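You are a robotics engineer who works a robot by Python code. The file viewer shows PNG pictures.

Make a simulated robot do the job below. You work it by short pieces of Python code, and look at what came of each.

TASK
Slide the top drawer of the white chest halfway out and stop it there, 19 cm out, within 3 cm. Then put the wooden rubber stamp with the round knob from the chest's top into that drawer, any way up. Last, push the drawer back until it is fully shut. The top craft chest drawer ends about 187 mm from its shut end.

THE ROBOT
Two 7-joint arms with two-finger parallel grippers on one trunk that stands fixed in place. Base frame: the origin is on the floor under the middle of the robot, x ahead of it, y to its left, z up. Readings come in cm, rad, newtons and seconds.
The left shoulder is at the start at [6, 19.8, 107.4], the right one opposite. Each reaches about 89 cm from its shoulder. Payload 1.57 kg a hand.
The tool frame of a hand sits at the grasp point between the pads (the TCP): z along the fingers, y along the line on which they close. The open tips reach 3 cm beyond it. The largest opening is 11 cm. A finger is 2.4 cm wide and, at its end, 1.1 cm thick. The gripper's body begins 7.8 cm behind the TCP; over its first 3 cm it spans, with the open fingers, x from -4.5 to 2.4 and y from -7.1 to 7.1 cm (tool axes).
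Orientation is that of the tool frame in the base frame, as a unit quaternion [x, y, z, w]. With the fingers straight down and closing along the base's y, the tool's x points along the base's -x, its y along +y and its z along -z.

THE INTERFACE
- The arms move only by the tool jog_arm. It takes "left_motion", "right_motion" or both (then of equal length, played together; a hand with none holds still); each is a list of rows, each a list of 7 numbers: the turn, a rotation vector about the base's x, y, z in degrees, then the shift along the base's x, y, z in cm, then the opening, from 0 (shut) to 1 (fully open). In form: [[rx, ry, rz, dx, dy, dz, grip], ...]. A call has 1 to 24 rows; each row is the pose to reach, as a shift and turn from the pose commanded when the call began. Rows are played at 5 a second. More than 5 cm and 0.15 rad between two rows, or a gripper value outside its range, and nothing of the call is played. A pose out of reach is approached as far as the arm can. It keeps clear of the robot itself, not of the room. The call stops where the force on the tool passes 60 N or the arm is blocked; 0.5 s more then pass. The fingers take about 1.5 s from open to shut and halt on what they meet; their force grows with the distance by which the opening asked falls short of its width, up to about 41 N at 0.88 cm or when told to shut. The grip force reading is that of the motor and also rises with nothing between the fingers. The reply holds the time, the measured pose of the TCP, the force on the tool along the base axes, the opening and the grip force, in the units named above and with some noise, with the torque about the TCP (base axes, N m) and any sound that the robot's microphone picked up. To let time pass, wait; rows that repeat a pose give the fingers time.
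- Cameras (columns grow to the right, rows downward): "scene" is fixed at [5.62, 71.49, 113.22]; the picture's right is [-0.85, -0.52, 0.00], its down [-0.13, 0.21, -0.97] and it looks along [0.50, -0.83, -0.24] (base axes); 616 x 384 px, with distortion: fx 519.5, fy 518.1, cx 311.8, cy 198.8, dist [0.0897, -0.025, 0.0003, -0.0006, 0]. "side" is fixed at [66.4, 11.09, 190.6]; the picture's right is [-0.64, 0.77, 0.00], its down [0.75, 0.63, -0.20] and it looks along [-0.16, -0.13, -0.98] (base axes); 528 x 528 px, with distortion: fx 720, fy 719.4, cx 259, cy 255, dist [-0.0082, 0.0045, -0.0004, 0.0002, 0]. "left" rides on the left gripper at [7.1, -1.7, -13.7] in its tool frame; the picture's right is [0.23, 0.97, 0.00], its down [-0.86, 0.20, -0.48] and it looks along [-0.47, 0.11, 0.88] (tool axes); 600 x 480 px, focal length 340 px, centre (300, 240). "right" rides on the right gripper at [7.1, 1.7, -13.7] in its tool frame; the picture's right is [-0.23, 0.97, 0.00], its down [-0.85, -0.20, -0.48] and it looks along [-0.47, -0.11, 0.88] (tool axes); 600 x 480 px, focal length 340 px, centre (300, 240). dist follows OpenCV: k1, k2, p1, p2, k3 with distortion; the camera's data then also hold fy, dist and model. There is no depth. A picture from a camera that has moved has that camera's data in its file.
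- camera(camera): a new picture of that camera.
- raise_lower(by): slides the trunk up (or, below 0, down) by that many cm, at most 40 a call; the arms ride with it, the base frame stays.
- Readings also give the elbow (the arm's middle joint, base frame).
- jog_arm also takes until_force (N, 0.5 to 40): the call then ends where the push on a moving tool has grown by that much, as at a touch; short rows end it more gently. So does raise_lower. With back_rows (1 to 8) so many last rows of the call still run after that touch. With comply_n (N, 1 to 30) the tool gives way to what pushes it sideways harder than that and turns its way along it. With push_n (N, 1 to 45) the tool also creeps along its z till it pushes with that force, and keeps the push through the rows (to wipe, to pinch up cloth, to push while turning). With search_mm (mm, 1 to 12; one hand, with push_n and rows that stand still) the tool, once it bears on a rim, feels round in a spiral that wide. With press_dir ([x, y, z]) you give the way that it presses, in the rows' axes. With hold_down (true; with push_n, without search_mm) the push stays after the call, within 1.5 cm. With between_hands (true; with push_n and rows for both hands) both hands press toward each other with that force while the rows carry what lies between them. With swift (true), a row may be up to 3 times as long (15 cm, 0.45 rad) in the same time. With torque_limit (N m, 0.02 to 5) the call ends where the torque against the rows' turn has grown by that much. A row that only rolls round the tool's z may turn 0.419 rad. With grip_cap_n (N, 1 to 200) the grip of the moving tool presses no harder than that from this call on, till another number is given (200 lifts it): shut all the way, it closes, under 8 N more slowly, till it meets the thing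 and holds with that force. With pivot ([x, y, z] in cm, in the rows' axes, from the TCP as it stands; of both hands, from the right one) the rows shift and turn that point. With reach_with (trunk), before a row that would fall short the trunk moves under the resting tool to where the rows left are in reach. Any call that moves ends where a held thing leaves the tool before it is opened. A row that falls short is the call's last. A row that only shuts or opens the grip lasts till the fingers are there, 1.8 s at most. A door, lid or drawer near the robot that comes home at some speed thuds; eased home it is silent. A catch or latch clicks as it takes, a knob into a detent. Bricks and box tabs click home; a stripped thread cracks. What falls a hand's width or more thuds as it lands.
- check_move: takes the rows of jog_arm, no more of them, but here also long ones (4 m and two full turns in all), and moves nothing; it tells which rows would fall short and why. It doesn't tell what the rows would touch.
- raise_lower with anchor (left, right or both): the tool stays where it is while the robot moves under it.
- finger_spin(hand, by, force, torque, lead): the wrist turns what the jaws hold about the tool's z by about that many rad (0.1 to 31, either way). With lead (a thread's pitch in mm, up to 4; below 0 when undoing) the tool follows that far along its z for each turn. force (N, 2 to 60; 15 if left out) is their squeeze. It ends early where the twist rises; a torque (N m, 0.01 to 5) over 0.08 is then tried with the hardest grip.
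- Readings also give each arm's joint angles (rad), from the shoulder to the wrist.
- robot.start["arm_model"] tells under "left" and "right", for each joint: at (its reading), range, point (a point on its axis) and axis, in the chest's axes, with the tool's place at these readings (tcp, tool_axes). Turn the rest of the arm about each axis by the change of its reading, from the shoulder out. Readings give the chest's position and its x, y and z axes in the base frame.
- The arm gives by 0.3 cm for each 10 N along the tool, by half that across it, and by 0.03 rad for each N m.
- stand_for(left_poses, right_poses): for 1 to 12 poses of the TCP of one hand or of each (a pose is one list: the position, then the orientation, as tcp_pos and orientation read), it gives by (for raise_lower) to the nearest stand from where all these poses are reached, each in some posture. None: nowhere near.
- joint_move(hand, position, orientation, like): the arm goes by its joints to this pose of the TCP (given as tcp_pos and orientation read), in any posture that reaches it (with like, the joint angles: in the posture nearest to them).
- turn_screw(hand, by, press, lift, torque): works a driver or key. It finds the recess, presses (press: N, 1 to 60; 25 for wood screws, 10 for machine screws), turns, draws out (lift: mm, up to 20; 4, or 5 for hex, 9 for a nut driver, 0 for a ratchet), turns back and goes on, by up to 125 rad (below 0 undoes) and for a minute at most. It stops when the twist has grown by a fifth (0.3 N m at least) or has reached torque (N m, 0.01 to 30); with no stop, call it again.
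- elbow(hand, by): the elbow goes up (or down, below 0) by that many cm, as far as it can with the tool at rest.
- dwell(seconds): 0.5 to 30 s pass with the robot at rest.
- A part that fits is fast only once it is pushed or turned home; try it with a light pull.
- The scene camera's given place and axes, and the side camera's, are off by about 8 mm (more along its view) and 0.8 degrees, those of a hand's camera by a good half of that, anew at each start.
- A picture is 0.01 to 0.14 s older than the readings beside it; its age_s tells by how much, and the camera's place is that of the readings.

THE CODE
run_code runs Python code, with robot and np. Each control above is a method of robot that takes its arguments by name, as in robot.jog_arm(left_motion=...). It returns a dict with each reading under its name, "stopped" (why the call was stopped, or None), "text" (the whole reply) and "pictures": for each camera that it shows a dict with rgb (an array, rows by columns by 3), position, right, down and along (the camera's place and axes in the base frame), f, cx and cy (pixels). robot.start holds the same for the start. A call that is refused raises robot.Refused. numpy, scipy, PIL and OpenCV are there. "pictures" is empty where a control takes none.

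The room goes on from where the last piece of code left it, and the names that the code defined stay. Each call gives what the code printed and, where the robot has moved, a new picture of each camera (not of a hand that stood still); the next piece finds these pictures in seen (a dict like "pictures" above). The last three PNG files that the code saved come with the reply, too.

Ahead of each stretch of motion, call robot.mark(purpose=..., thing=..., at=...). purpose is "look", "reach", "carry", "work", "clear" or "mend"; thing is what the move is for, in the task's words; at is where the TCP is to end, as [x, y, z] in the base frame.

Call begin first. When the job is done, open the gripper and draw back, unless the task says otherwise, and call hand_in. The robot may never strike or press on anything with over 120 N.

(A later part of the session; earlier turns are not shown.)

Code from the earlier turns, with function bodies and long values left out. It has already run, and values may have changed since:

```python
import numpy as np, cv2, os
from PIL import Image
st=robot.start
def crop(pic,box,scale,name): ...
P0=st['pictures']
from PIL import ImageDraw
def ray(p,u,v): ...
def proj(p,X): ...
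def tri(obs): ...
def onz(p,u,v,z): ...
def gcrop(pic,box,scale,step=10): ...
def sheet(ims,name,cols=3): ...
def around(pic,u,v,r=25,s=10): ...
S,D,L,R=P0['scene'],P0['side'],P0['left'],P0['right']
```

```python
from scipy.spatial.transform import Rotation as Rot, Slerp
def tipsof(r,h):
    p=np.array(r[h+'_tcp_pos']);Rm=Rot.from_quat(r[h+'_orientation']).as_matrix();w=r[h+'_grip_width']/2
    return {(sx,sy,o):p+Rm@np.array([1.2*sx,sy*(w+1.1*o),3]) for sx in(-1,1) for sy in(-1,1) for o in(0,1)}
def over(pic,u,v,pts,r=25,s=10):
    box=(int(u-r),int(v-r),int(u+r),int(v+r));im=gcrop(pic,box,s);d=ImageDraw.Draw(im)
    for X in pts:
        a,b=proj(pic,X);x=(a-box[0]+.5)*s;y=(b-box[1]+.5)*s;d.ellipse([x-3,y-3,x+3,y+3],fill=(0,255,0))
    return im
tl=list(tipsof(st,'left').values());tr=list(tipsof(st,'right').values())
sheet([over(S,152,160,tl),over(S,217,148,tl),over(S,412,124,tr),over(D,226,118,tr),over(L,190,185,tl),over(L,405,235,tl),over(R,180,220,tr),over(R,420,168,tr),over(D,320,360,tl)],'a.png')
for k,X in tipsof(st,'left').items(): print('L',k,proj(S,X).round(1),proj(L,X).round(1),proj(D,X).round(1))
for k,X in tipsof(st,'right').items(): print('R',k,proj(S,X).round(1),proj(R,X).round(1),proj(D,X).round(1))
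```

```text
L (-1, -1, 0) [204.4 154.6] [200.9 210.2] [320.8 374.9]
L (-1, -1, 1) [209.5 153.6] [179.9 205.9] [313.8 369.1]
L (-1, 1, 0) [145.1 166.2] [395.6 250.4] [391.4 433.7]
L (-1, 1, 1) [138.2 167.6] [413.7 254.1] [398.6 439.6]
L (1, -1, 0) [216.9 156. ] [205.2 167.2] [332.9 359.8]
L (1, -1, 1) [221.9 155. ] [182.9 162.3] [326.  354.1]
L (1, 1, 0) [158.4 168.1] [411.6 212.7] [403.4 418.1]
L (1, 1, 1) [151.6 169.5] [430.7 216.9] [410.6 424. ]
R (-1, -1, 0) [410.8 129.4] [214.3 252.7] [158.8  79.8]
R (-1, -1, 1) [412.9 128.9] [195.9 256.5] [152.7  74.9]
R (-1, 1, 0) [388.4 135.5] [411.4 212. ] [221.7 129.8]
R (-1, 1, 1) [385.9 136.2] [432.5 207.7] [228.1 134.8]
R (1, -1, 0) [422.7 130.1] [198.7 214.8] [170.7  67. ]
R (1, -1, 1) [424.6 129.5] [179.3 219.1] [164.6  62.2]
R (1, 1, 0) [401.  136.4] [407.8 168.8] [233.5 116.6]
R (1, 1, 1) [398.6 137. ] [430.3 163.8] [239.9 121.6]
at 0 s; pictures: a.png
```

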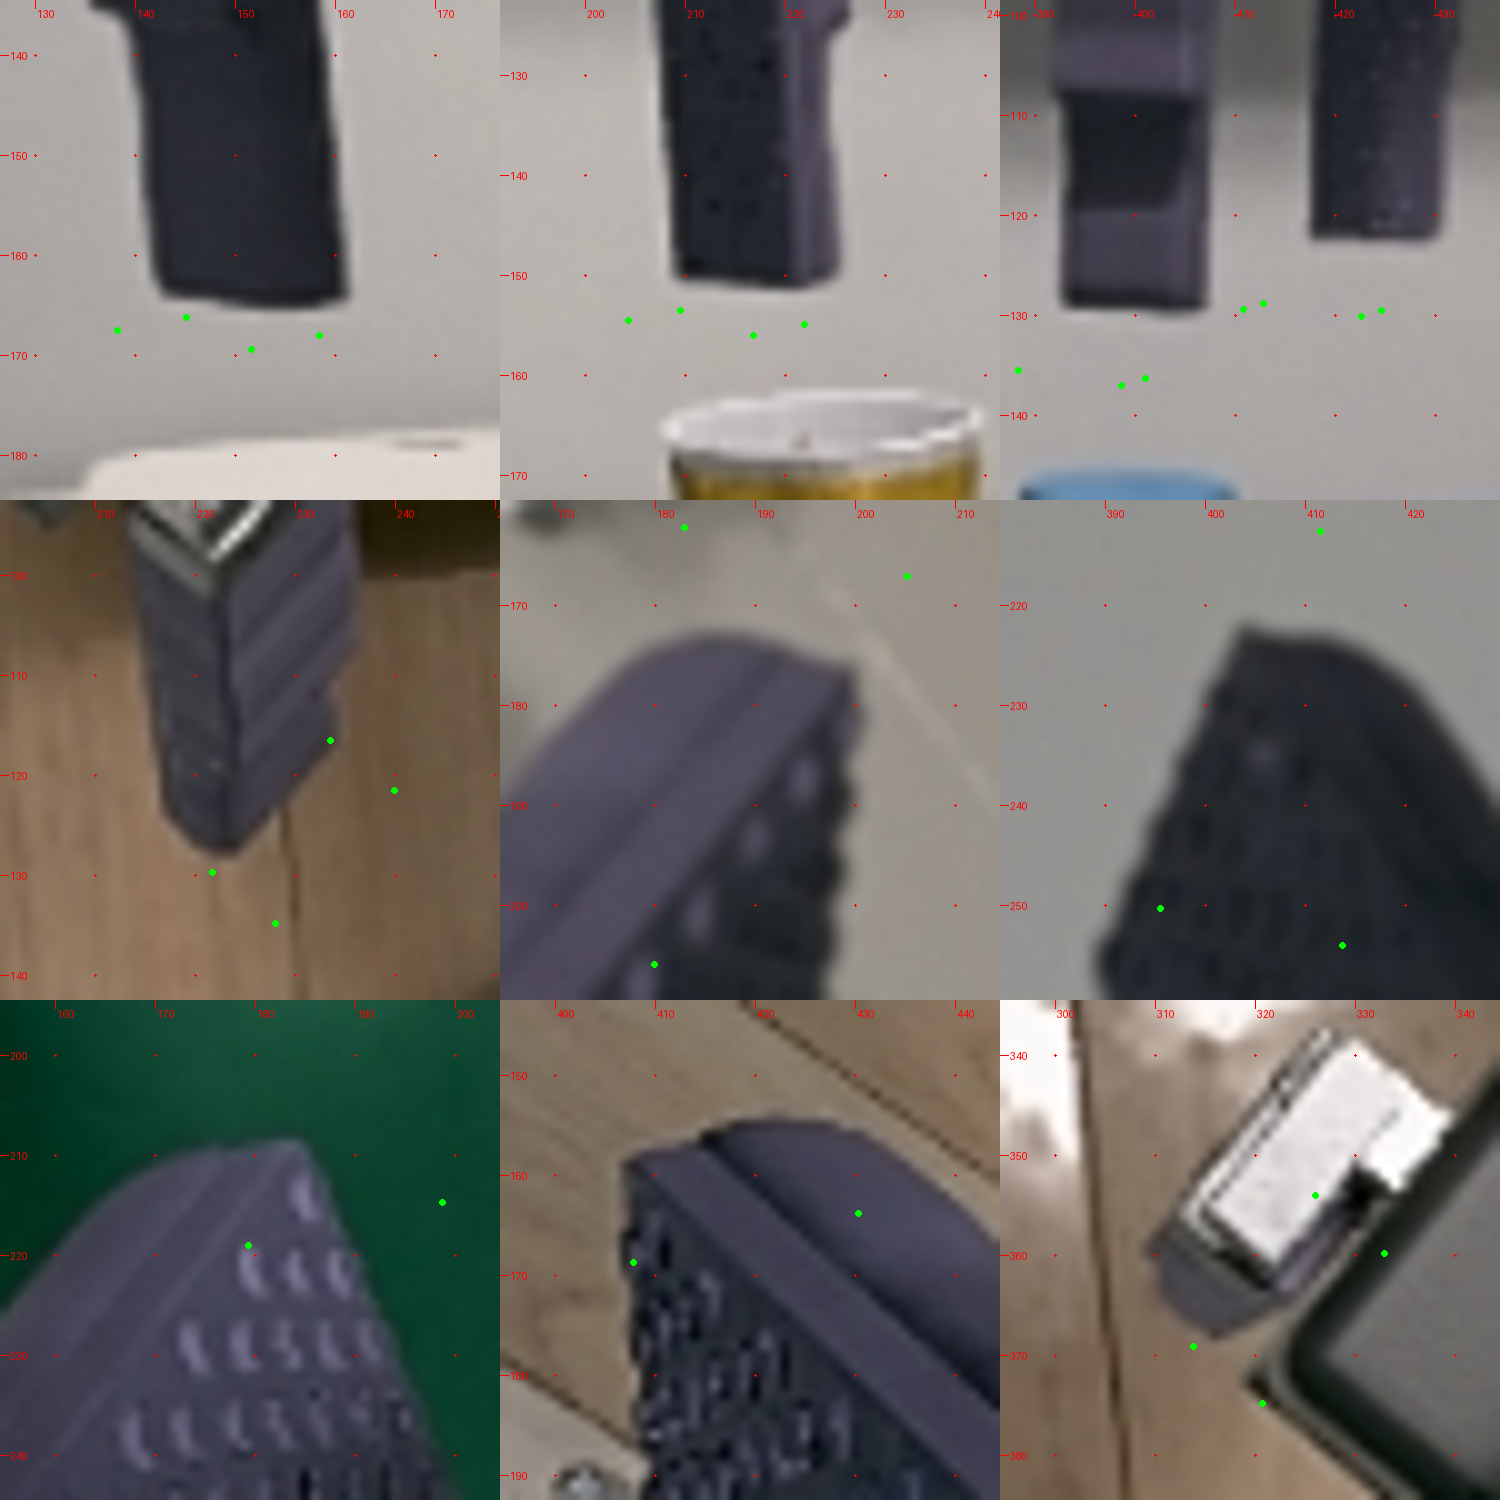

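```python
from scipy.optimize import least_squares
CN=['scene','side','left','right']
def corr(p,c):
    B=np.array([p['right'],p['down'],p['along']]).T
    B2=B@Rot.from_rotvec(c[3:6]).as_matrix()
    q=dict(p);q['position']=np.array(p['position'])+B@c[:3];q['right'],q['down'],q['along']=B2.T
    return q
TL,TR=tipsof(st,'left'),tipsof(st,'right')
known=[('scene',S,TL[(-1,-1,0)],209,150.5),('scene',S,TL[(1,-1,0)],221.3,151.6),('scene',S,TL[(1,1,0)],161.3,164.3),('scene',S,TL[(-1,1,1)],142.0,164.2),
('scene',S,TR[(-1,-1,0)],417.5,122.3),('scene',S,TR[(1,-1,0)],429.3,122.7),('scene',S,TR[(1,1,0)],407.3,129.5),('scene',S,TR[(-1,1,1)],392.5,129.3),
('side',D,TR[(-1,1,0)],217,123.5),('side',D,TR[(-1,1,1)],223,128.7),('side',D,TL[(-1,-1,0)],316,368.5),('side',D,TL[(-1,-1,1)],309.3,363),
('left',L,TL[(1,-1,0)],200,176),('left',L,TL[(1,1,0)],403.8,221.7),('left',L,TL[(-1,1,0)],389,256),
('right',R,TR[(1,-1,0)],184.5,208.3),('right',R,TR[(1,1,0)],406.7,158.7),('right',R,TR[(-1,1,0)],409.5,202)]
knobs=[('scene',S,1,0,225,283),('side',D,1,0,183.6,374.8),('left',L,1,0,138.7,181.7),
('scene',S,1,1,229.2,360.3),('side',D,1,1,192.6,378.2),('left',L,1,1,176.6,151.8),
('side',D,1,2,199.7,380.7),('left',L,1,2,201.6,132.2),('right',R,1,2,405.3,193.7),
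('side',D,1,3,206,382.8),('left',L,1,3,219,118.7),('right',R,1,3,388,170.8),
('scene',S,-1,0,439,260),('side',D,-1,0,164.6,114),('right',R,-1,0,205.5,115.5),
('scene',S,-1,1,436.2,331.6),('side',D,-1,1,175,147),('right',R,-1,1,230.3,100.3),
('side',D,-1,2,183.6,175.4),('right',R,-1,2,245.3,90.4),('side',D,-1,3,191.3,199.4),('right',R,-1,3,255.3,84.6)]
free={'c1':[('scene',S,344.5,194.6),('side',D,30,187),('right',R,222.8,324)],
'c2':[('scene',S,368,215.5),('side',D,149.8,180.2),('right',R,299,220.8)],
'c3':[('scene',S,452.5,210.2),('side',D,146.5,70.3),('right',R,143.7,126.3)],
'c4':[('scene',S,418.5,189.7),('side',D,30,76.5),('right',R,86.2,259.2)],
'ball':[('scene',S,277.2,192),('side',D,137.7,292.5)],
'sc1':[('scene',S,268.5,217.5),('side',D,158,311.5),('left',L,9.5,157)],
'spoon':[('scene',S,318.7,209),('side',D,104,237.5),('right',R,323.5,298)]}
def axes(a): return np.array([np.cos(a),np.sin(a),0]),np.array([-np.sin(a),np.cos(a),0])
def solve(verbose=True):
    names=list(free)
    def f(x):
        C={n:x[6*i:6*i+6] for i,n in enumerate(CN)}
        cx,cy,cz,a,hw,dz=x[24:30];t,n=axes(a);r=[]
        for nme,p,X,u,v in known: r+=list((proj(corr(p,C[nme]),X)-[u,v])/(1.0 if nme in CN[:2] else 2.0))
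        for nme,p,s,k,u,v in knobs: r+=list((proj(corr(p,C[nme]),np.array([cx,cy,cz-k*dz])+s*hw*t)-[u,v])/0.6)
        for j,k in enumerate(names):
            for nme,p,u,v in free[k]: r+=list((proj(corr(p,C[nme]),x[30+3*j:33+3*j])-[u,v])/0.8)
        for nme in CN:
            s=1 if nme in CN[:2] else .6
            r+=list(C[nme][:3]/(np.array([.6,.6,1.2])*s))+list(C[nme][3:]/(np.radians(.6)*s))
        return np.array(r)
    x0=np.r_[np.zeros(24),54,-17,72,np.pi/4,22.5,18,np.concatenate([tri([(p,u,v) for _,p,u,v in free[k]])[0] for k in names])]
    o=least_squares(f,x0,loss='soft_l1',f_scale=2);x=o.x
    sd=np.sqrt(np.diag(np.linalg.inv(o.jac.T@o.jac)))
    C={n:x[6*i:6*i+6] for i,n in enumerate(CN)}
    pts={k:x[30+3*j:33+3*j] for j,k in enumerate(names)}
    if verbose:
        print('rms',np.sqrt(np.mean(o.fun**2)),np.abs(o.fun).max())
        for n in CN: print(n,C[n][:3].round(2),np.degrees(C[n][3:]).round(2))
        print('chest',x[24:30].round(2),np.degrees(x[27]),sd[24:30].round(3))
        for j,k in enumerate(names): print(k,pts[k].round(2),sd[30+3*j:33+3*j].round(2))
    return C,x[24:30],pts
C,ch,pts=solve()
t,n=axes(ch[3]);KL=ch[:3]+ch[4]*t;KR=ch[:3]-ch[4]*t
print(KL,KR,t,n)
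Sc,Dc,Lc,Rc=[corr(P0[k],C[k]) for k in CN]
def loc(X): X=np.asarray(X)-ch[:3]; return np.array([X@t,X@n,X[2]+ch[2]]).round(2)
def onplane(p,u,v,X0,nn):
    o,d=ray(p,u,v);return o+d*((X0-o)@nn)/(d@nn)
print('knob dia',np.linalg.norm(onz(Dc,183,364.4,ch[2])-onz(Dc,184.2,385.2,ch[2])),np.linalg.norm(onz(Rc,193,109,ch[2])-onz(Rc,218,122.5,ch[2])))
print('knob front/back/base',[loc(onz(Dc,u,114,ch[2])) for u in(169.2,160,152)],loc(onz(Rc,198.7,131.7,ch[2])),loc(onz(Lc,127,190.3,ch[2])))
print('robot origin',loc([0,0,0]),'tcp',loc(st['left_tcp_pos']),loc(st['right_tcp_pos']),'ball',loc(pts['ball']))
```

```text
rms 0.7855293613918003 3.4625171643195074
scene [ 0.11 -0.22  0.85] [-0.72 -0.71  0.59]
side [0.17 0.58 0.19] [-0.12  0.27  0.08]
left [ 0.37 -0.43 -0.25] [-0.21 -0.15 -0.31]
right [0.41 0.25 0.9 ] [-0.21 -0.06 -0.05]
chest [ 54.76 -16.43  71.6    0.79  22.66  17.42] 45.158315692102235 [0.094 0.108 0.186 0.003 0.068 0.135]
c1 [ 63.91 -36.77  82.03] [0.15 0.16 0.22]
c2 [ 51.05 -23.07  82.12] [0.1  0.11 0.18]
c3 [ 37.4  -35.87  81.97] [0.1  0.16 0.22]
c4 [ 50.28 -49.64  81.99] [0.14 0.23 0.24]
ball [ 65.61 -11.4   87.95] [0.12 0.14 0.21]
sc1 [65.71 -8.24 83.41] [0.12 0.14 0.19]
spoon [ 62.54 -22.43  82.13] [0.13 0.12 0.19]
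[70.74056883 -0.35576272 71.6001656 ] [ 38.77783878 -32.495617    71.6001656 ] [0.70515026 0.70905791 0.        ] [-0.70905791  0.70515026  0.        ]
knob dia 3.3567207993562476 3.4001491221934352
knob front/back/base [array([-22.59,   0.81,  71.6 ]), array([-22.74,  -0.79,  71.6 ]), array([-22.87,  -2.19,  71.6 ])] [-22.63  -2.28  71.6 ] [22.71 -2.25 71.6 ]
robot origin [-26.97  50.41   0.  ] tcp [ 27.94  23.78 103.79] [-12.62   6.5  104.49] ball [11.22 -4.15 87.95]
at 0 s; pictures: none, as the robot has not moved
```

```python
Z=np.array([0,0,1.])
def W(a,b,z): return np.array([ch[0],ch[1],0])+a*t+b*n+z*Z
def frame(zv,yv):
    zv=zv/np.linalg.norm(zv);yv=yv-zv*(yv@zv);yv/=np.linalg.norm(yv)
    return Rot.from_matrix(np.array([np.cross(yv,zv),yv,zv]).T)
def pose(r,h): return np.array(r[h+'_tcp_pos'],float),Rot.from_quat(r[h+'_orientation'])
def ease(s): return (1-np.cos(np.pi*s))/2
def bez(P,s):
    P=[np.array(p,float) for p in P]
    while len(P)>1: P=[a*(1-s)+b*s for a,b in zip(P[:-1],P[1:])]
    return P[0]
def path(p0,R0,ctrl,R1,g0,g1,N,rot_end=1.0):
    rv=(R1*R0.inv()).as_rotvec();rows=[]
    for i in range(1,N+1):
        s=ease(i/N);sr=ease(min(1,i/N/rot_end))
        rows.append([*np.degrees(rv*sr),*(bez([p0]+list(ctrl),s)-p0),g0+(g1-g0)*s])
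    rows=np.array(rows);d=np.diff(np.vstack([np.zeros(7),rows]),axis=0)
    print('max step cm',np.linalg.norm(d[:,3:6],axis=1).max().round(2),'rad',np.radians(np.linalg.norm(d[:,:3],axis=1).max()).round(3))
    return rows.round(4).tolist()
print('top edge',[loc(onz(Dc,u,v,81.9)) for u,v in[(150,110),(161.5,270),(170,375),(181,520)]])
print('top corners',loc(onz(Sc,97,242,81.9)),loc(onz(Sc,533,204,81.9)))
print('wall',loc(onz(Dc,300,484,0)),loc(onz(Dc,420,472,0)))
F0=W(0,-2.25,0)
print('front',[loc(onplane(Sc,u,v,F0,n)) for u,v in[(107,253),(116,331),(508,283),(522,215)]])
pl,Rl=pose(st,'left');pr,Rr=pose(st,'right')
for th in (15,25,35,45):
    a=np.radians(th);zv=-n*np.cos(a)-Z*np.sin(a);Rg=frame(zv,t.copy())
    G=KL-zv*1.7;pre=G-zv*7
    rows=path(pl,Rl,[pre-zv*8,pre],Rg,1,.6,16)
    rv=rows[-1][:3]
    rows+= [[*rv,*(G-pl),.6],[*rv,*(G+n*9-pl),.3],[*rv,*(G+n*18.7-pl),.3],[*rv,*(G+n*24-pl),.3]]
    print(th,robot.check_move(left_motion=rows)['text'])
Rs=frame(-Z,t.copy());rv=np.degrees((Rs*Rr.inv()).as_rotvec())
print(robot.check_move(right_motion=[[*rv,*(X-pr),.6] for X in (pts['ball']+Z*12,pts['ball'],pts['ball']+Z*5,W(5,6,93),W(5,6,71))])['text'])
```

```text
top edge [array([-19.15,  -1.29,  81.9 ]), array([ 7.07, -1.22, 81.9 ]), array([23.03, -1.04, 81.9 ]), array([43.64, -0.92, 81.9 ])]
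top corners [44.8  -0.37 81.9 ] [-45.09  -1.51  81.9 ]
wall [49.45 20.53  0.  ] [49.46 51.26  0.  ]
front [array([43.68, -2.25, 78.98]), array([43.62, -2.25, 62.99]), array([-41.18,  -2.25,  63.23]), array([-43.2 ,  -2.25,  79.31])]
max step cm 3.93 rad 0.146
15 every row is in reach
max step cm 3.7 rad 0.132
25 every row is in reach
max step cm 3.53 rad 0.119
35 every row is in reach
max step cm 3.44 rad 0.107
45 every row is in reach
right hand would fall short: row 1 (row 1: joint 6 at its end (1 is at the shoulder); short by 1.7 cm and 0.052 rad; another posture of the arm reaches the last pose; with reach_with the robot looks for a place from which the rows are in reach)
at 0 s; pictures: scene, side
```

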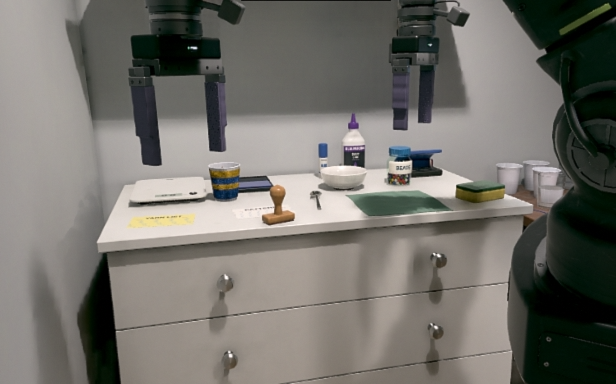

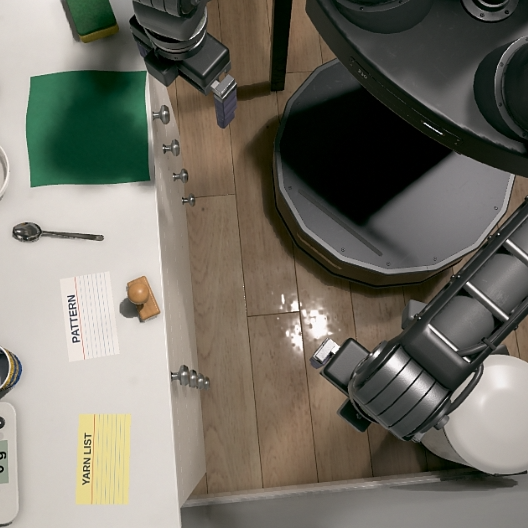

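```python
a=np.radians(25);zv=-n*np.cos(a)-Z*np.sin(a);Rg=frame(zv,t.copy())
G=KL-zv*1.6;pre=G-zv*5.5
robot.mark(purpose="reach",thing="left knob of the top drawer",at=G.round(1).tolist())
rows=path(pl,Rl,[pre-zv*9,pre],Rg,1,.55,16)
r=robot.jog_arm(left_motion=rows);print(r['text'])
cmdL=(pre.copy(),Rg)
```

```text
max step cm 3.79 rad 0.132
time_s: 4.1
left_tcp_pos: [66.14, 4.21, 74.6]
left_orientation: [0.319, 0.783, -0.203, 0.495]
left_force: [0.4, 0.8, -0.1]
left_wrist_torque: [0.0, 0.0, -0.03]
left_grip_width: 6.08
left_grasp_force: 0.0
left_joint angles: [0.799, 1.428, 0.799, 1.62, -0.808, -0.126, -0.866]
left_elbow: [29.23, 39.45, 102.08]
right_tcp_pos: [41.24, -20.77, 104.47]
right_orientation: [0.0, 1.0, 0.0, -0.001]
right_force: [-0.2, 1.0, -0.4]
right_wrist_torque: [0.01, 0.01, 0.0]
right_grip_width: 11.01
right_grasp_force: 0.1
right_joint angles: [0.045, -0.002, 0.223, 1.99, -0.365, 1.239, 0.314]
right_elbow: [9.35, -29.88, 136.59]
left joints allow a turn about the tool's z of: [4.014, -6.283]
trunk travel left (down, up): [-52.2, 6.8]
chest position: [0.09, 0.09, 107.27]
chest axes: [[1.0, 0.0, -0.0017], [0.0, 1.0, -0.0001], [0.0017, 0.0001, 1.0]]
at 4 s; pictures: scene, left, side
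```

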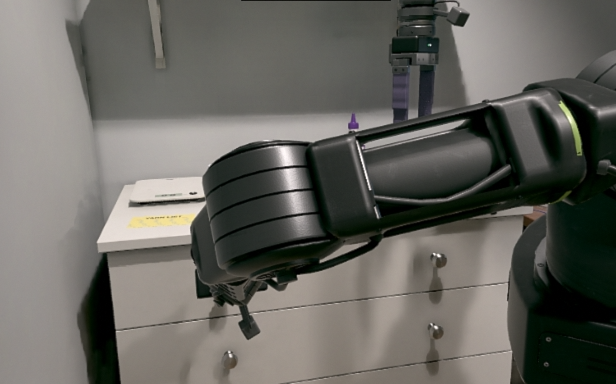

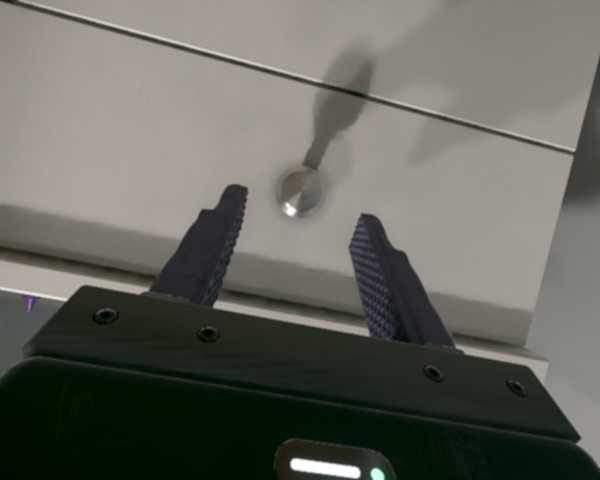

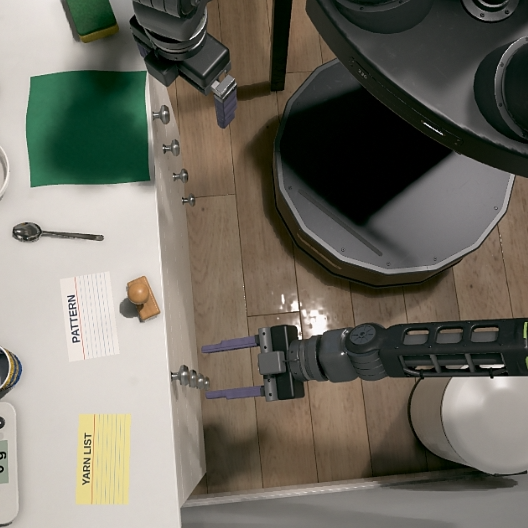

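```python
P1=dict(seen);r1=r
L1=corr(P1['left'],C['left']);D1=corr(P1['side'],C['side'])
ring=[KL+1.69*(np.cos(q)*t+np.sin(q)*Z) for q in np.linspace(0,6.28,16)]+[KL+.8*n]
tp=list(tipsof(r,'left').values())
sheet([over(L1,300,200,ring+tp,80,5),over(D1,205,373,ring+tp,40,10)],'a.png',2)
print(proj(L1,KL),proj(L1,KL+.8*n))
# direction of the drawer gap line as seen by the hand camera
print([loc(onplane(L1,u,v,F0,n)) for u,v in[(20,4),(300,77),(574,152)]])
```

```text
[296.00812127 191.19465392] [297.15509188 190.29209319]
[array([ 3.2 , -2.25, 63.81]), array([21.41, -2.25, 63.66]), array([43.05, -2.25, 63.74])]
at 4 s; pictures: a.png
```

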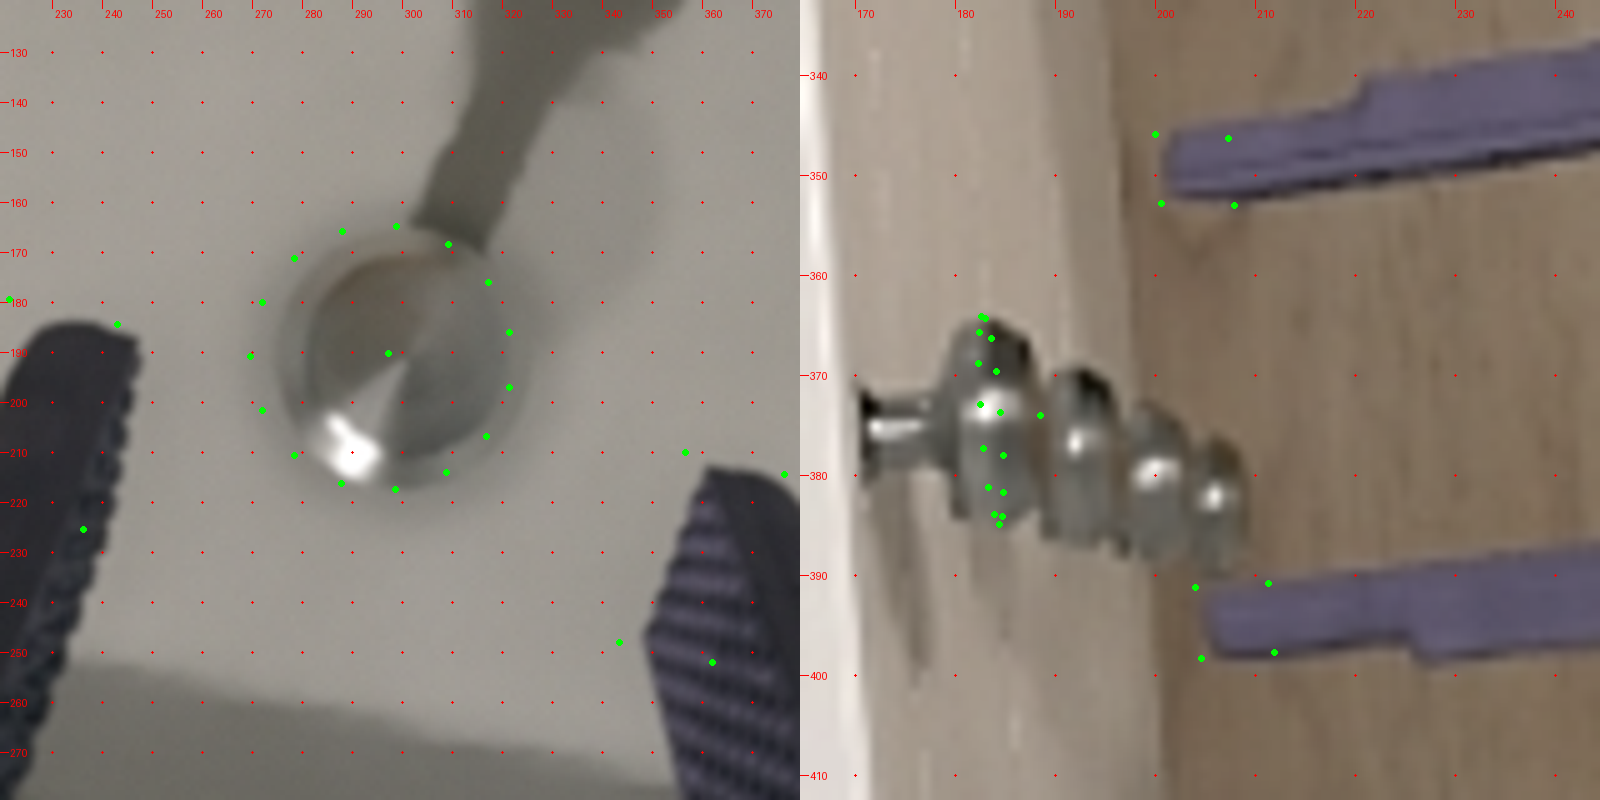

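```python
rows=path(cmdL[0],Rg,[G],Rg,.55,.45,6)
rows+=[rows[-1][:6]+[0.0]]
r=robot.jog_arm(left_motion=rows);print(r['text'])
cmdL=(G.copy(),Rg);rg=r
print(loc(r['left_tcp_pos']))
```

```text
max step cm 1.37 rad 0.0
time_s: 6.8
left_tcp_pos: [69.67, 0.74, 72.29]
left_orientation: [0.319, 0.78, -0.203, 0.498]
left_force: [3.7, 2.3, 0.9]
left_wrist_torque: [-0.24, 0.21, -0.43]
left_grip_width: 3.42
left_grasp_force: 40.8
left_joint angles: [0.7, 1.587, 0.848, 1.398, -0.855, -0.065, -0.874]
left_elbow: [31.31, 35.51, 98.62]
right_tcp_pos: [41.25, -20.76, 104.47]
right_orientation: [0.0, 1.0, 0.0, -0.001]
right_force: [-0.3, -0.5, -1.0]
right_wrist_torque: [0.0, -0.03, -0.02]
right_grip_width: 11.01
right_grasp_force: 0.1
right_joint angles: [0.045, -0.003, 0.225, 1.991, -0.363, 1.239, 0.314]
right_elbow: [9.35, -29.88, 136.59]
left joints allow a turn about the tool's z of: [4.189, -6.283]
trunk travel left (down, up): [-52.2, 6.8]
chest position: [0.13, 0.1, 107.26]
chest axes: [[1.0, 0.0001, -0.002], [-0.0001, 1.0, -0.0002], [0.002, 0.0002, 1.0]]
[22.69  1.53 72.29]
at 7 s; pictures: scene, left, side
```

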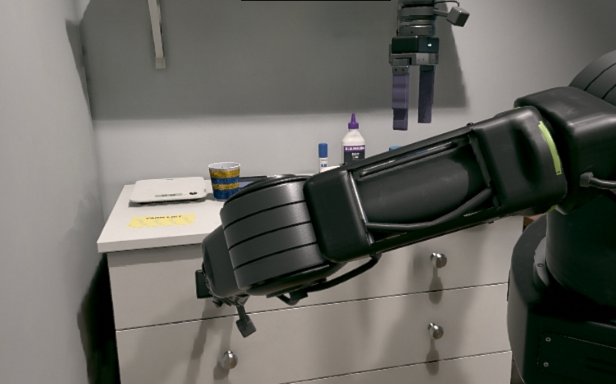

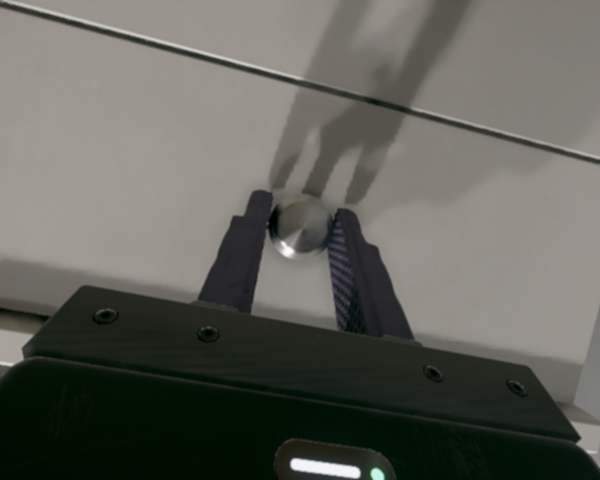

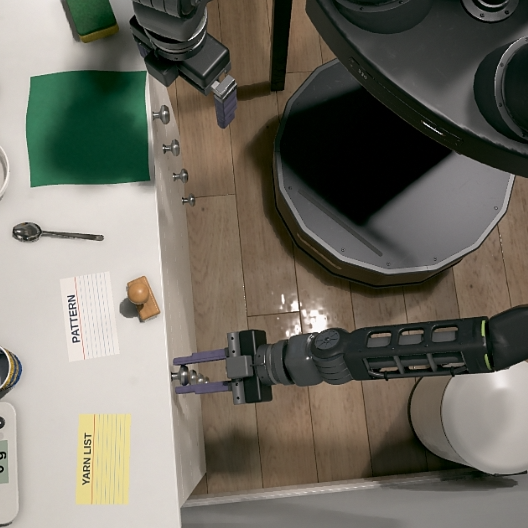

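```python
E=G+n*18.85
robot.mark(purpose="work",thing="top drawer of the white chest",at=E.round(1).tolist())
rows=path(G,Rg,[E],Rg,0,0,20)
r=robot.jog_arm(left_motion=rows);print(r['text'])
cmdL=(E.copy(),Rg);ro=r
print(loc(r['left_tcp_pos']),loc(r['left_tcp_pos'])-loc(rg['left_tcp_pos']))
```

```text
max step cm 1.47 rad 0.0
time_s: 11.0
left_tcp_pos: [56.42, 13.76, 72.49]
left_orientation: [0.322, 0.778, -0.203, 0.5]
left_force: [7.8, 0.4, 2.3]
left_wrist_torque: [0.2, -0.15, 0.29]
left_grip_width: 3.42
left_grasp_force: 40.9
left_joint angles: [1.319, 1.491, 0.925, 1.892, -1.054, 0.026, -0.993]
left_elbow: [16.55, 47.3, 98.07]
right_tcp_pos: [41.27, -20.8, 104.48]
right_orientation: [0.0, 1.0, 0.0, -0.001]
right_force: [0.6, 0.5, -0.1]
right_wrist_torque: [-0.01, 0.01, 0.01]
right_grip_width: 11.01
right_grasp_force: 0.0
right_joint angles: [0.044, -0.002, 0.225, 1.99, -0.363, 1.241, 0.314]
right_elbow: [9.51, -30.04, 136.74]
left joints allow a turn about the tool's z of: [2.269, -6.283]
trunk travel left (down, up): [-52.2, 6.8]
chest position: [0.16, -0.0, 107.4]
chest axes: [[1.0, 0.0, -0.0017], [0.0, 1.0, -0.0005], [0.0017, 0.0005, 1.0]]
[22.57 20.11 72.49] [-0.12 18.58  0.2 ]
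at 11 s; pictures: scene, left, side
```

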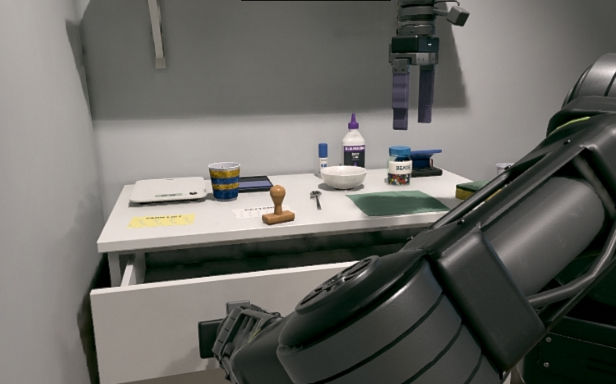

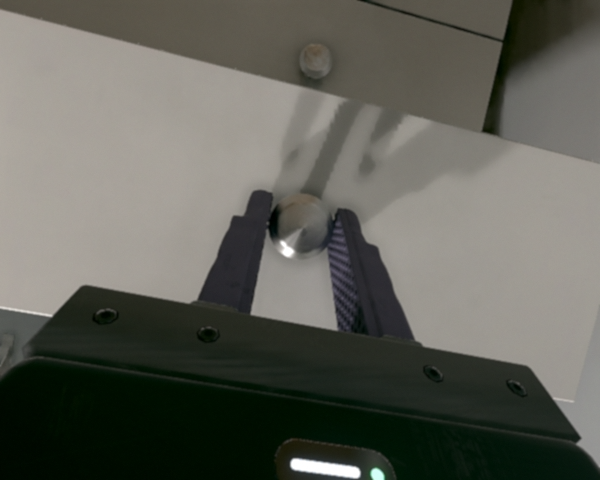

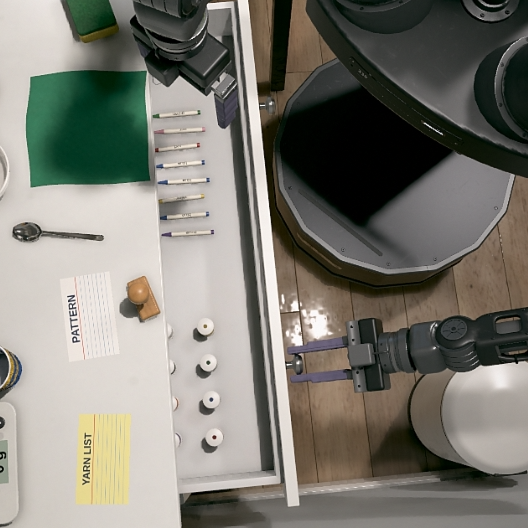

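```python
P2=dict(seen);P2['right']=robot.camera(camera='right')['pictures']['right']
D2=corr(P2['side'],C['side']);R2=corr(P2['right'],C['right']);S2=corr(P2['scene'],C['scene'])
gcrop(R2,(0,0,600,340),3,20).save('a.png')
gcrop(D2,(120,90,320,380),5,20).save('b.png')
sheet([gcrop(D2,(160,410,310,528),6,10),gcrop(S2,(80,220,230,338),6,10)],'c.png',2)
```

```text
at 11 s; pictures: a.png, b.png, c.png
```

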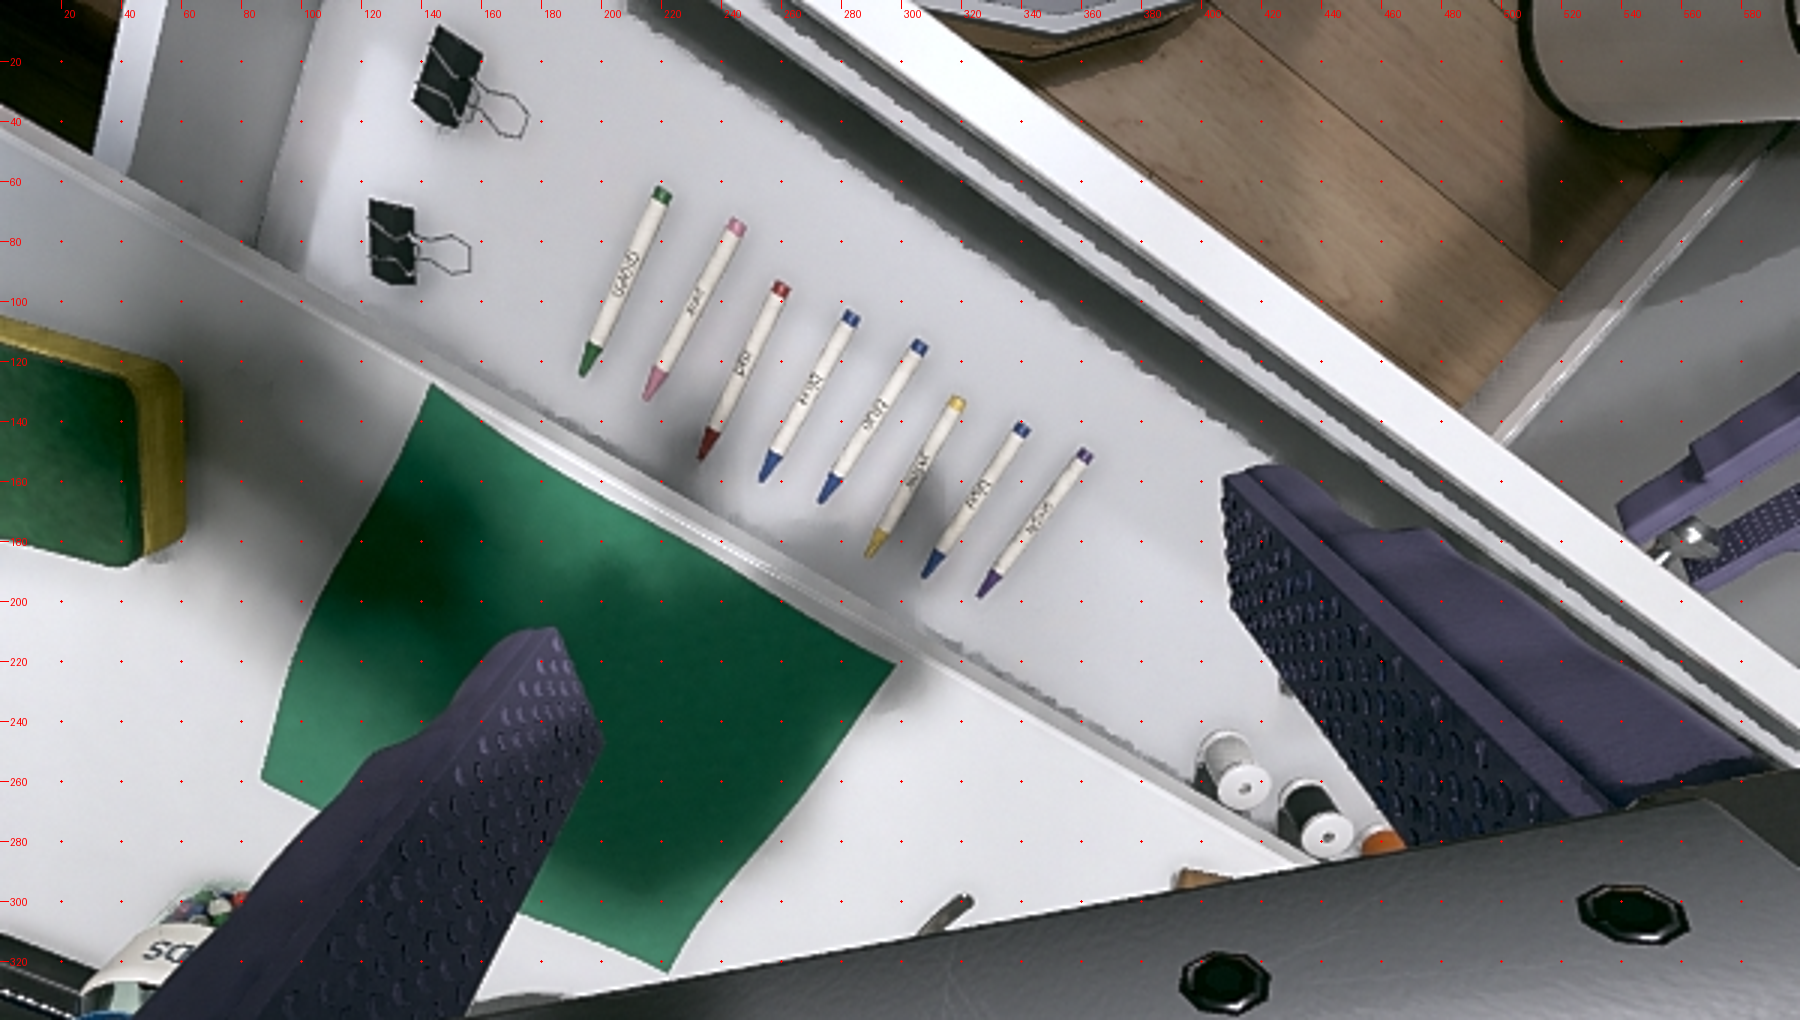

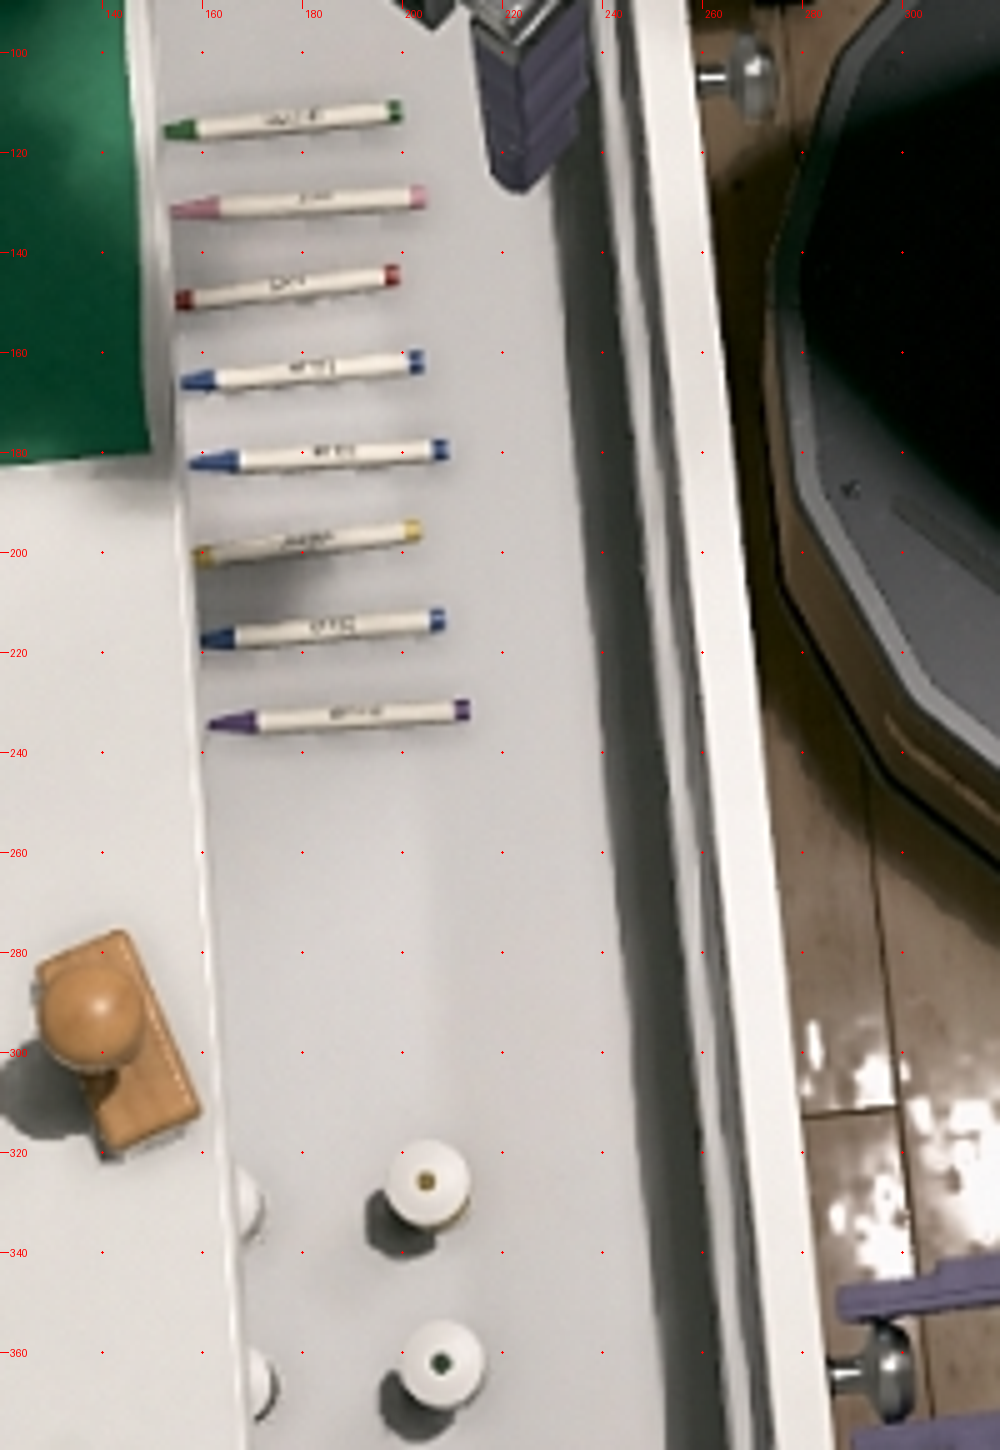

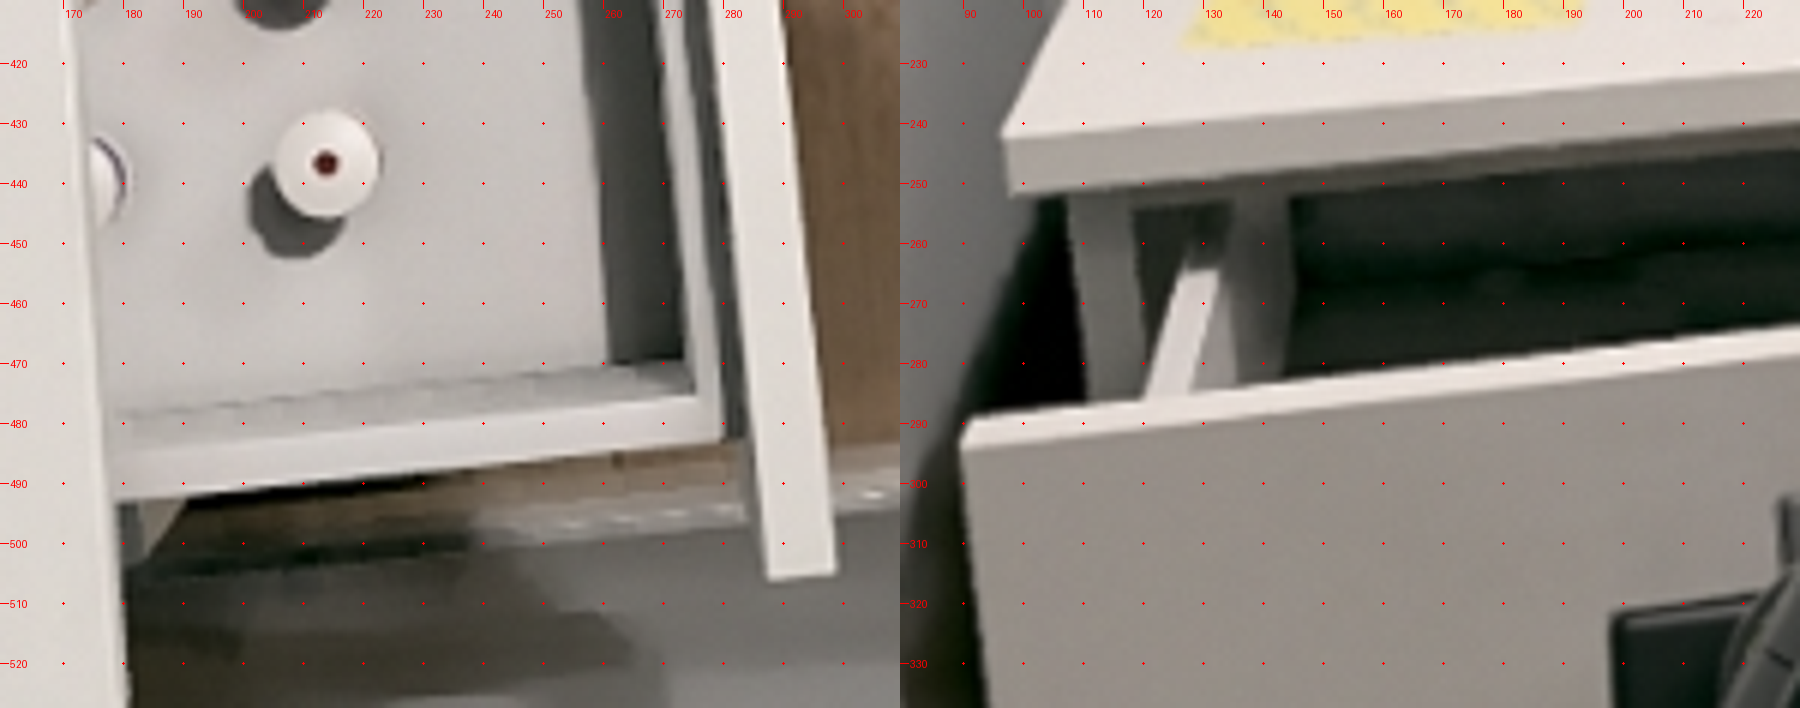

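```python
for a_,b_ in [((198.5,111.8),(220.3,64.5)),((203.3,128.8),(245,75)),((207.5,179.4),(306,115)),((212,231.4),(361,151.3)),((161.3,234.6),(325.7,198.3))]:
    X,e=tri([(D2,*a_),(R2,*b_)]);print(loc(X),e)
print('spools',[loc(onz(D2,u,v,69)) for u,v in[(205,325.7),(207.8,362.2),(163,330)]])
print('right knob now',loc(onz(D2,270.3,104.8,71.6)),'left',loc(onz(D2,297.7,364.2,71.6)))
X,e=tri([(D2,298.7,505),(S2,89.5,294.3)]);print('front corner',loc(X),e)
print('front inner',loc(onz(D2,265,280,79.8)),'box wall',loc(onz(D2,256,280,75)))
cs=[onz(Dc,u,v,83.4) for u,v in[(126.5,282.5),(144.5,275),(160,312),(142,320)]]
print('stamp base',[loc(c) for c in cs],loc(np.mean(cs,0)))
B=pts['ball']
pr,Rr=pose(r,'right')
for yaw in(-45,-30,-15):
  Rs=Rot.from_euler('z',yaw,degrees=True)*Rot.from_quat([0,1,0,0]);rv=np.degrees((Rs*Rr.inv()).as_rotvec())
  print(yaw,robot.check_move(right_motion=[[*rv,*(X-pr),.6] for X in (B+Z*8.5,B+Z*1,B+Z*4,W(8.5,6,92),W(8.5,6,71))])['text'])
```

```text
[-24.35   5.74  67.36] [0.03, 0.03]
[-21.02   6.34  67.3 ] [0.04, 0.04]
[-11.43   6.34  67.28] [0.03, 0.03]
[-1.84  6.33 67.32] [0.06, 0.06]
[-2.12 -2.56 67.27] [0.06, 0.06]
spools [array([14.77,  3.94, 69.  ]), array([20.89,  3.92, 69.  ]), array([14.83, -3.15, 69.  ])]
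right knob now [-22.66  18.63  71.6 ] left [22.76 18.66 71.6 ]
front corner [43.64 16.18 79.05] [0.05, 0.05]
front inner [ 9.75 14.46 79.8 ] box wall [ 8.8  13.14 75.  ]
stamp base [array([ 8.78, -6.41, 83.4 ]), array([ 7.89, -3.65, 83.4 ]), array([13.7, -1.7, 83.4]), array([14.64, -4.45, 83.4 ])] [11.25 -4.05 83.4 ]
-45 every row is in reach
-30 every row is in reach
-15 every row is in reach
at 11 s; pictures: scene, side
```

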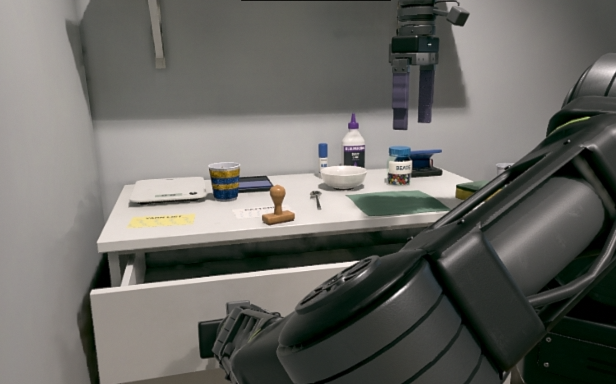

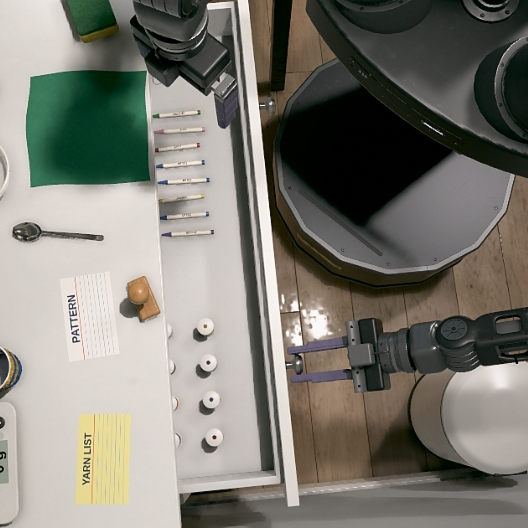

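```python
Rs=frame(-Z,t.copy())
GS=B+Z*0.7;preS=GS+Z*6
robot.mark(purpose="reach",thing="wooden rubber stamp with the round knob",at=GS.round(1).tolist())
rows=path(pr,Rr,[preS+Z*4,preS],Rs,1,.55,13)
lrows=[[0,0,0,0,0,0,.48]]*len(rows)
c=robot.check_move(right_motion=rows,left_motion=lrows)['text'];print(c)
if 'every row' in c:
    r=robot.jog_arm(right_motion=rows,left_motion=lrows);print(r['text'])
```

```text
max step cm 4.23 rad 0.094
every row is in reach
time_s: 15.8
left_tcp_pos: [56.4, 13.77, 72.5]
left_orientation: [0.322, 0.778, -0.203, 0.499]
left_force: [-0.7, -0.4, 0.4]
left_wrist_torque: [-0.03, 0.05, -0.02]
left_grip_width: 5.3
left_grasp_force: 0.1
left_joint angles: [1.321, 1.489, 0.925, 1.894, -1.054, 0.026, -0.991]
left_elbow: [16.52, 47.28, 97.79]
right_tcp_pos: [65.42, -11.59, 94.69]
right_orientation: [0.381, 0.925, 0.0, 0.0]
right_force: [-0.3, -0.7, 0.1]
right_wrist_torque: [0.04, 0.03, 0.01]
right_grip_width: 6.01
right_grasp_force: 0.0
right_joint angles: [-0.161, 0.962, 0.08, 0.908, -0.415, 1.367, 1.094]
right_elbow: [32.92, -20.52, 122.7]
left joints allow a turn about the tool's z of: [2.269, -6.283]
right joints allow a turn about the tool's z of: [2.094, -4.189]
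trunk travel left (down, up): [-52.2, 6.8]
chest position: [0.2, 0.02, 107.4]
chest axes: [[1.0, 0.0, -0.002], [0.0, 1.0, -0.0007], [0.002, 0.0007, 1.0]]
at 16 s; pictures: scene, right, left, side
```

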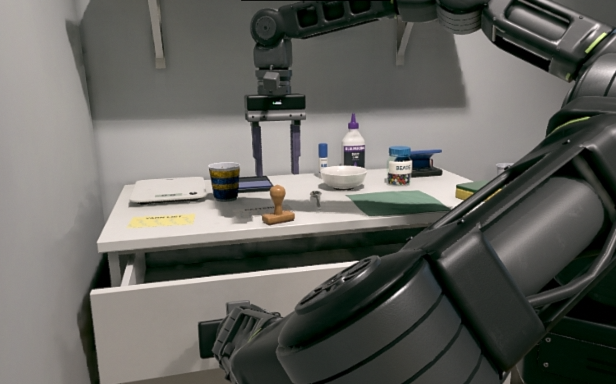

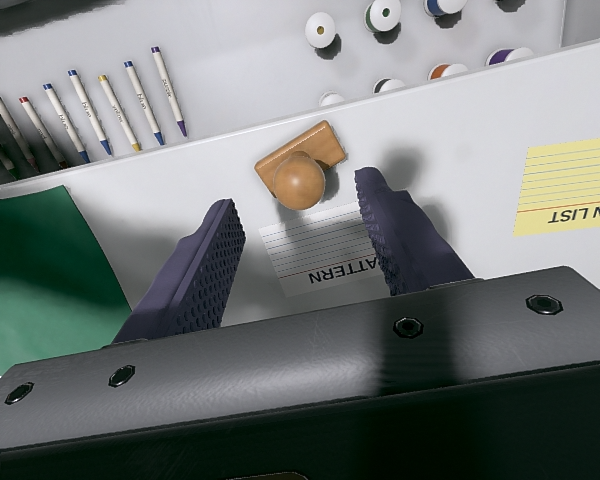

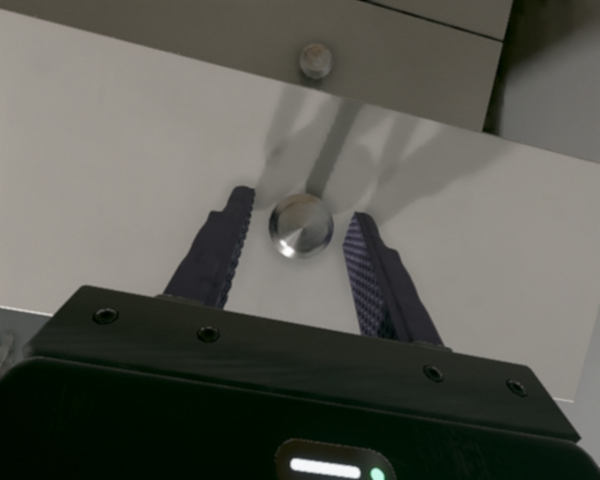

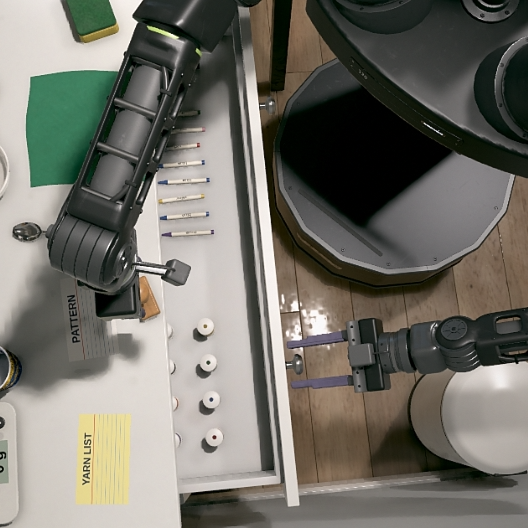

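```python
P3=dict(seen);R3=corr(P3['right'],C['right']);S3=corr(P3['scene'],C['scene'])
tp=list(tipsof(r,'right').values())
sheet([over(R3,300,185,[B]+tp,80,5),over(S3,277,190,[B]+tp,40,10)],'a.png',2)
print(proj(R3,B),tri([(R3,299,183),(Sc,277.2,192),(Dc,137.7,292.5)]),B,preS,r['right_tcp_pos'])
```

```text
[297.52584475 179.15825537] (array([ 65.7 , -11.47,  87.95]), [0.14, 0.03, 0.12]) [ 65.61415348 -11.395318    87.95129707] [ 65.61415348 -11.395318    94.65129707] [65.42, -11.59, 94.69]
at 16 s; pictures: a.png
```

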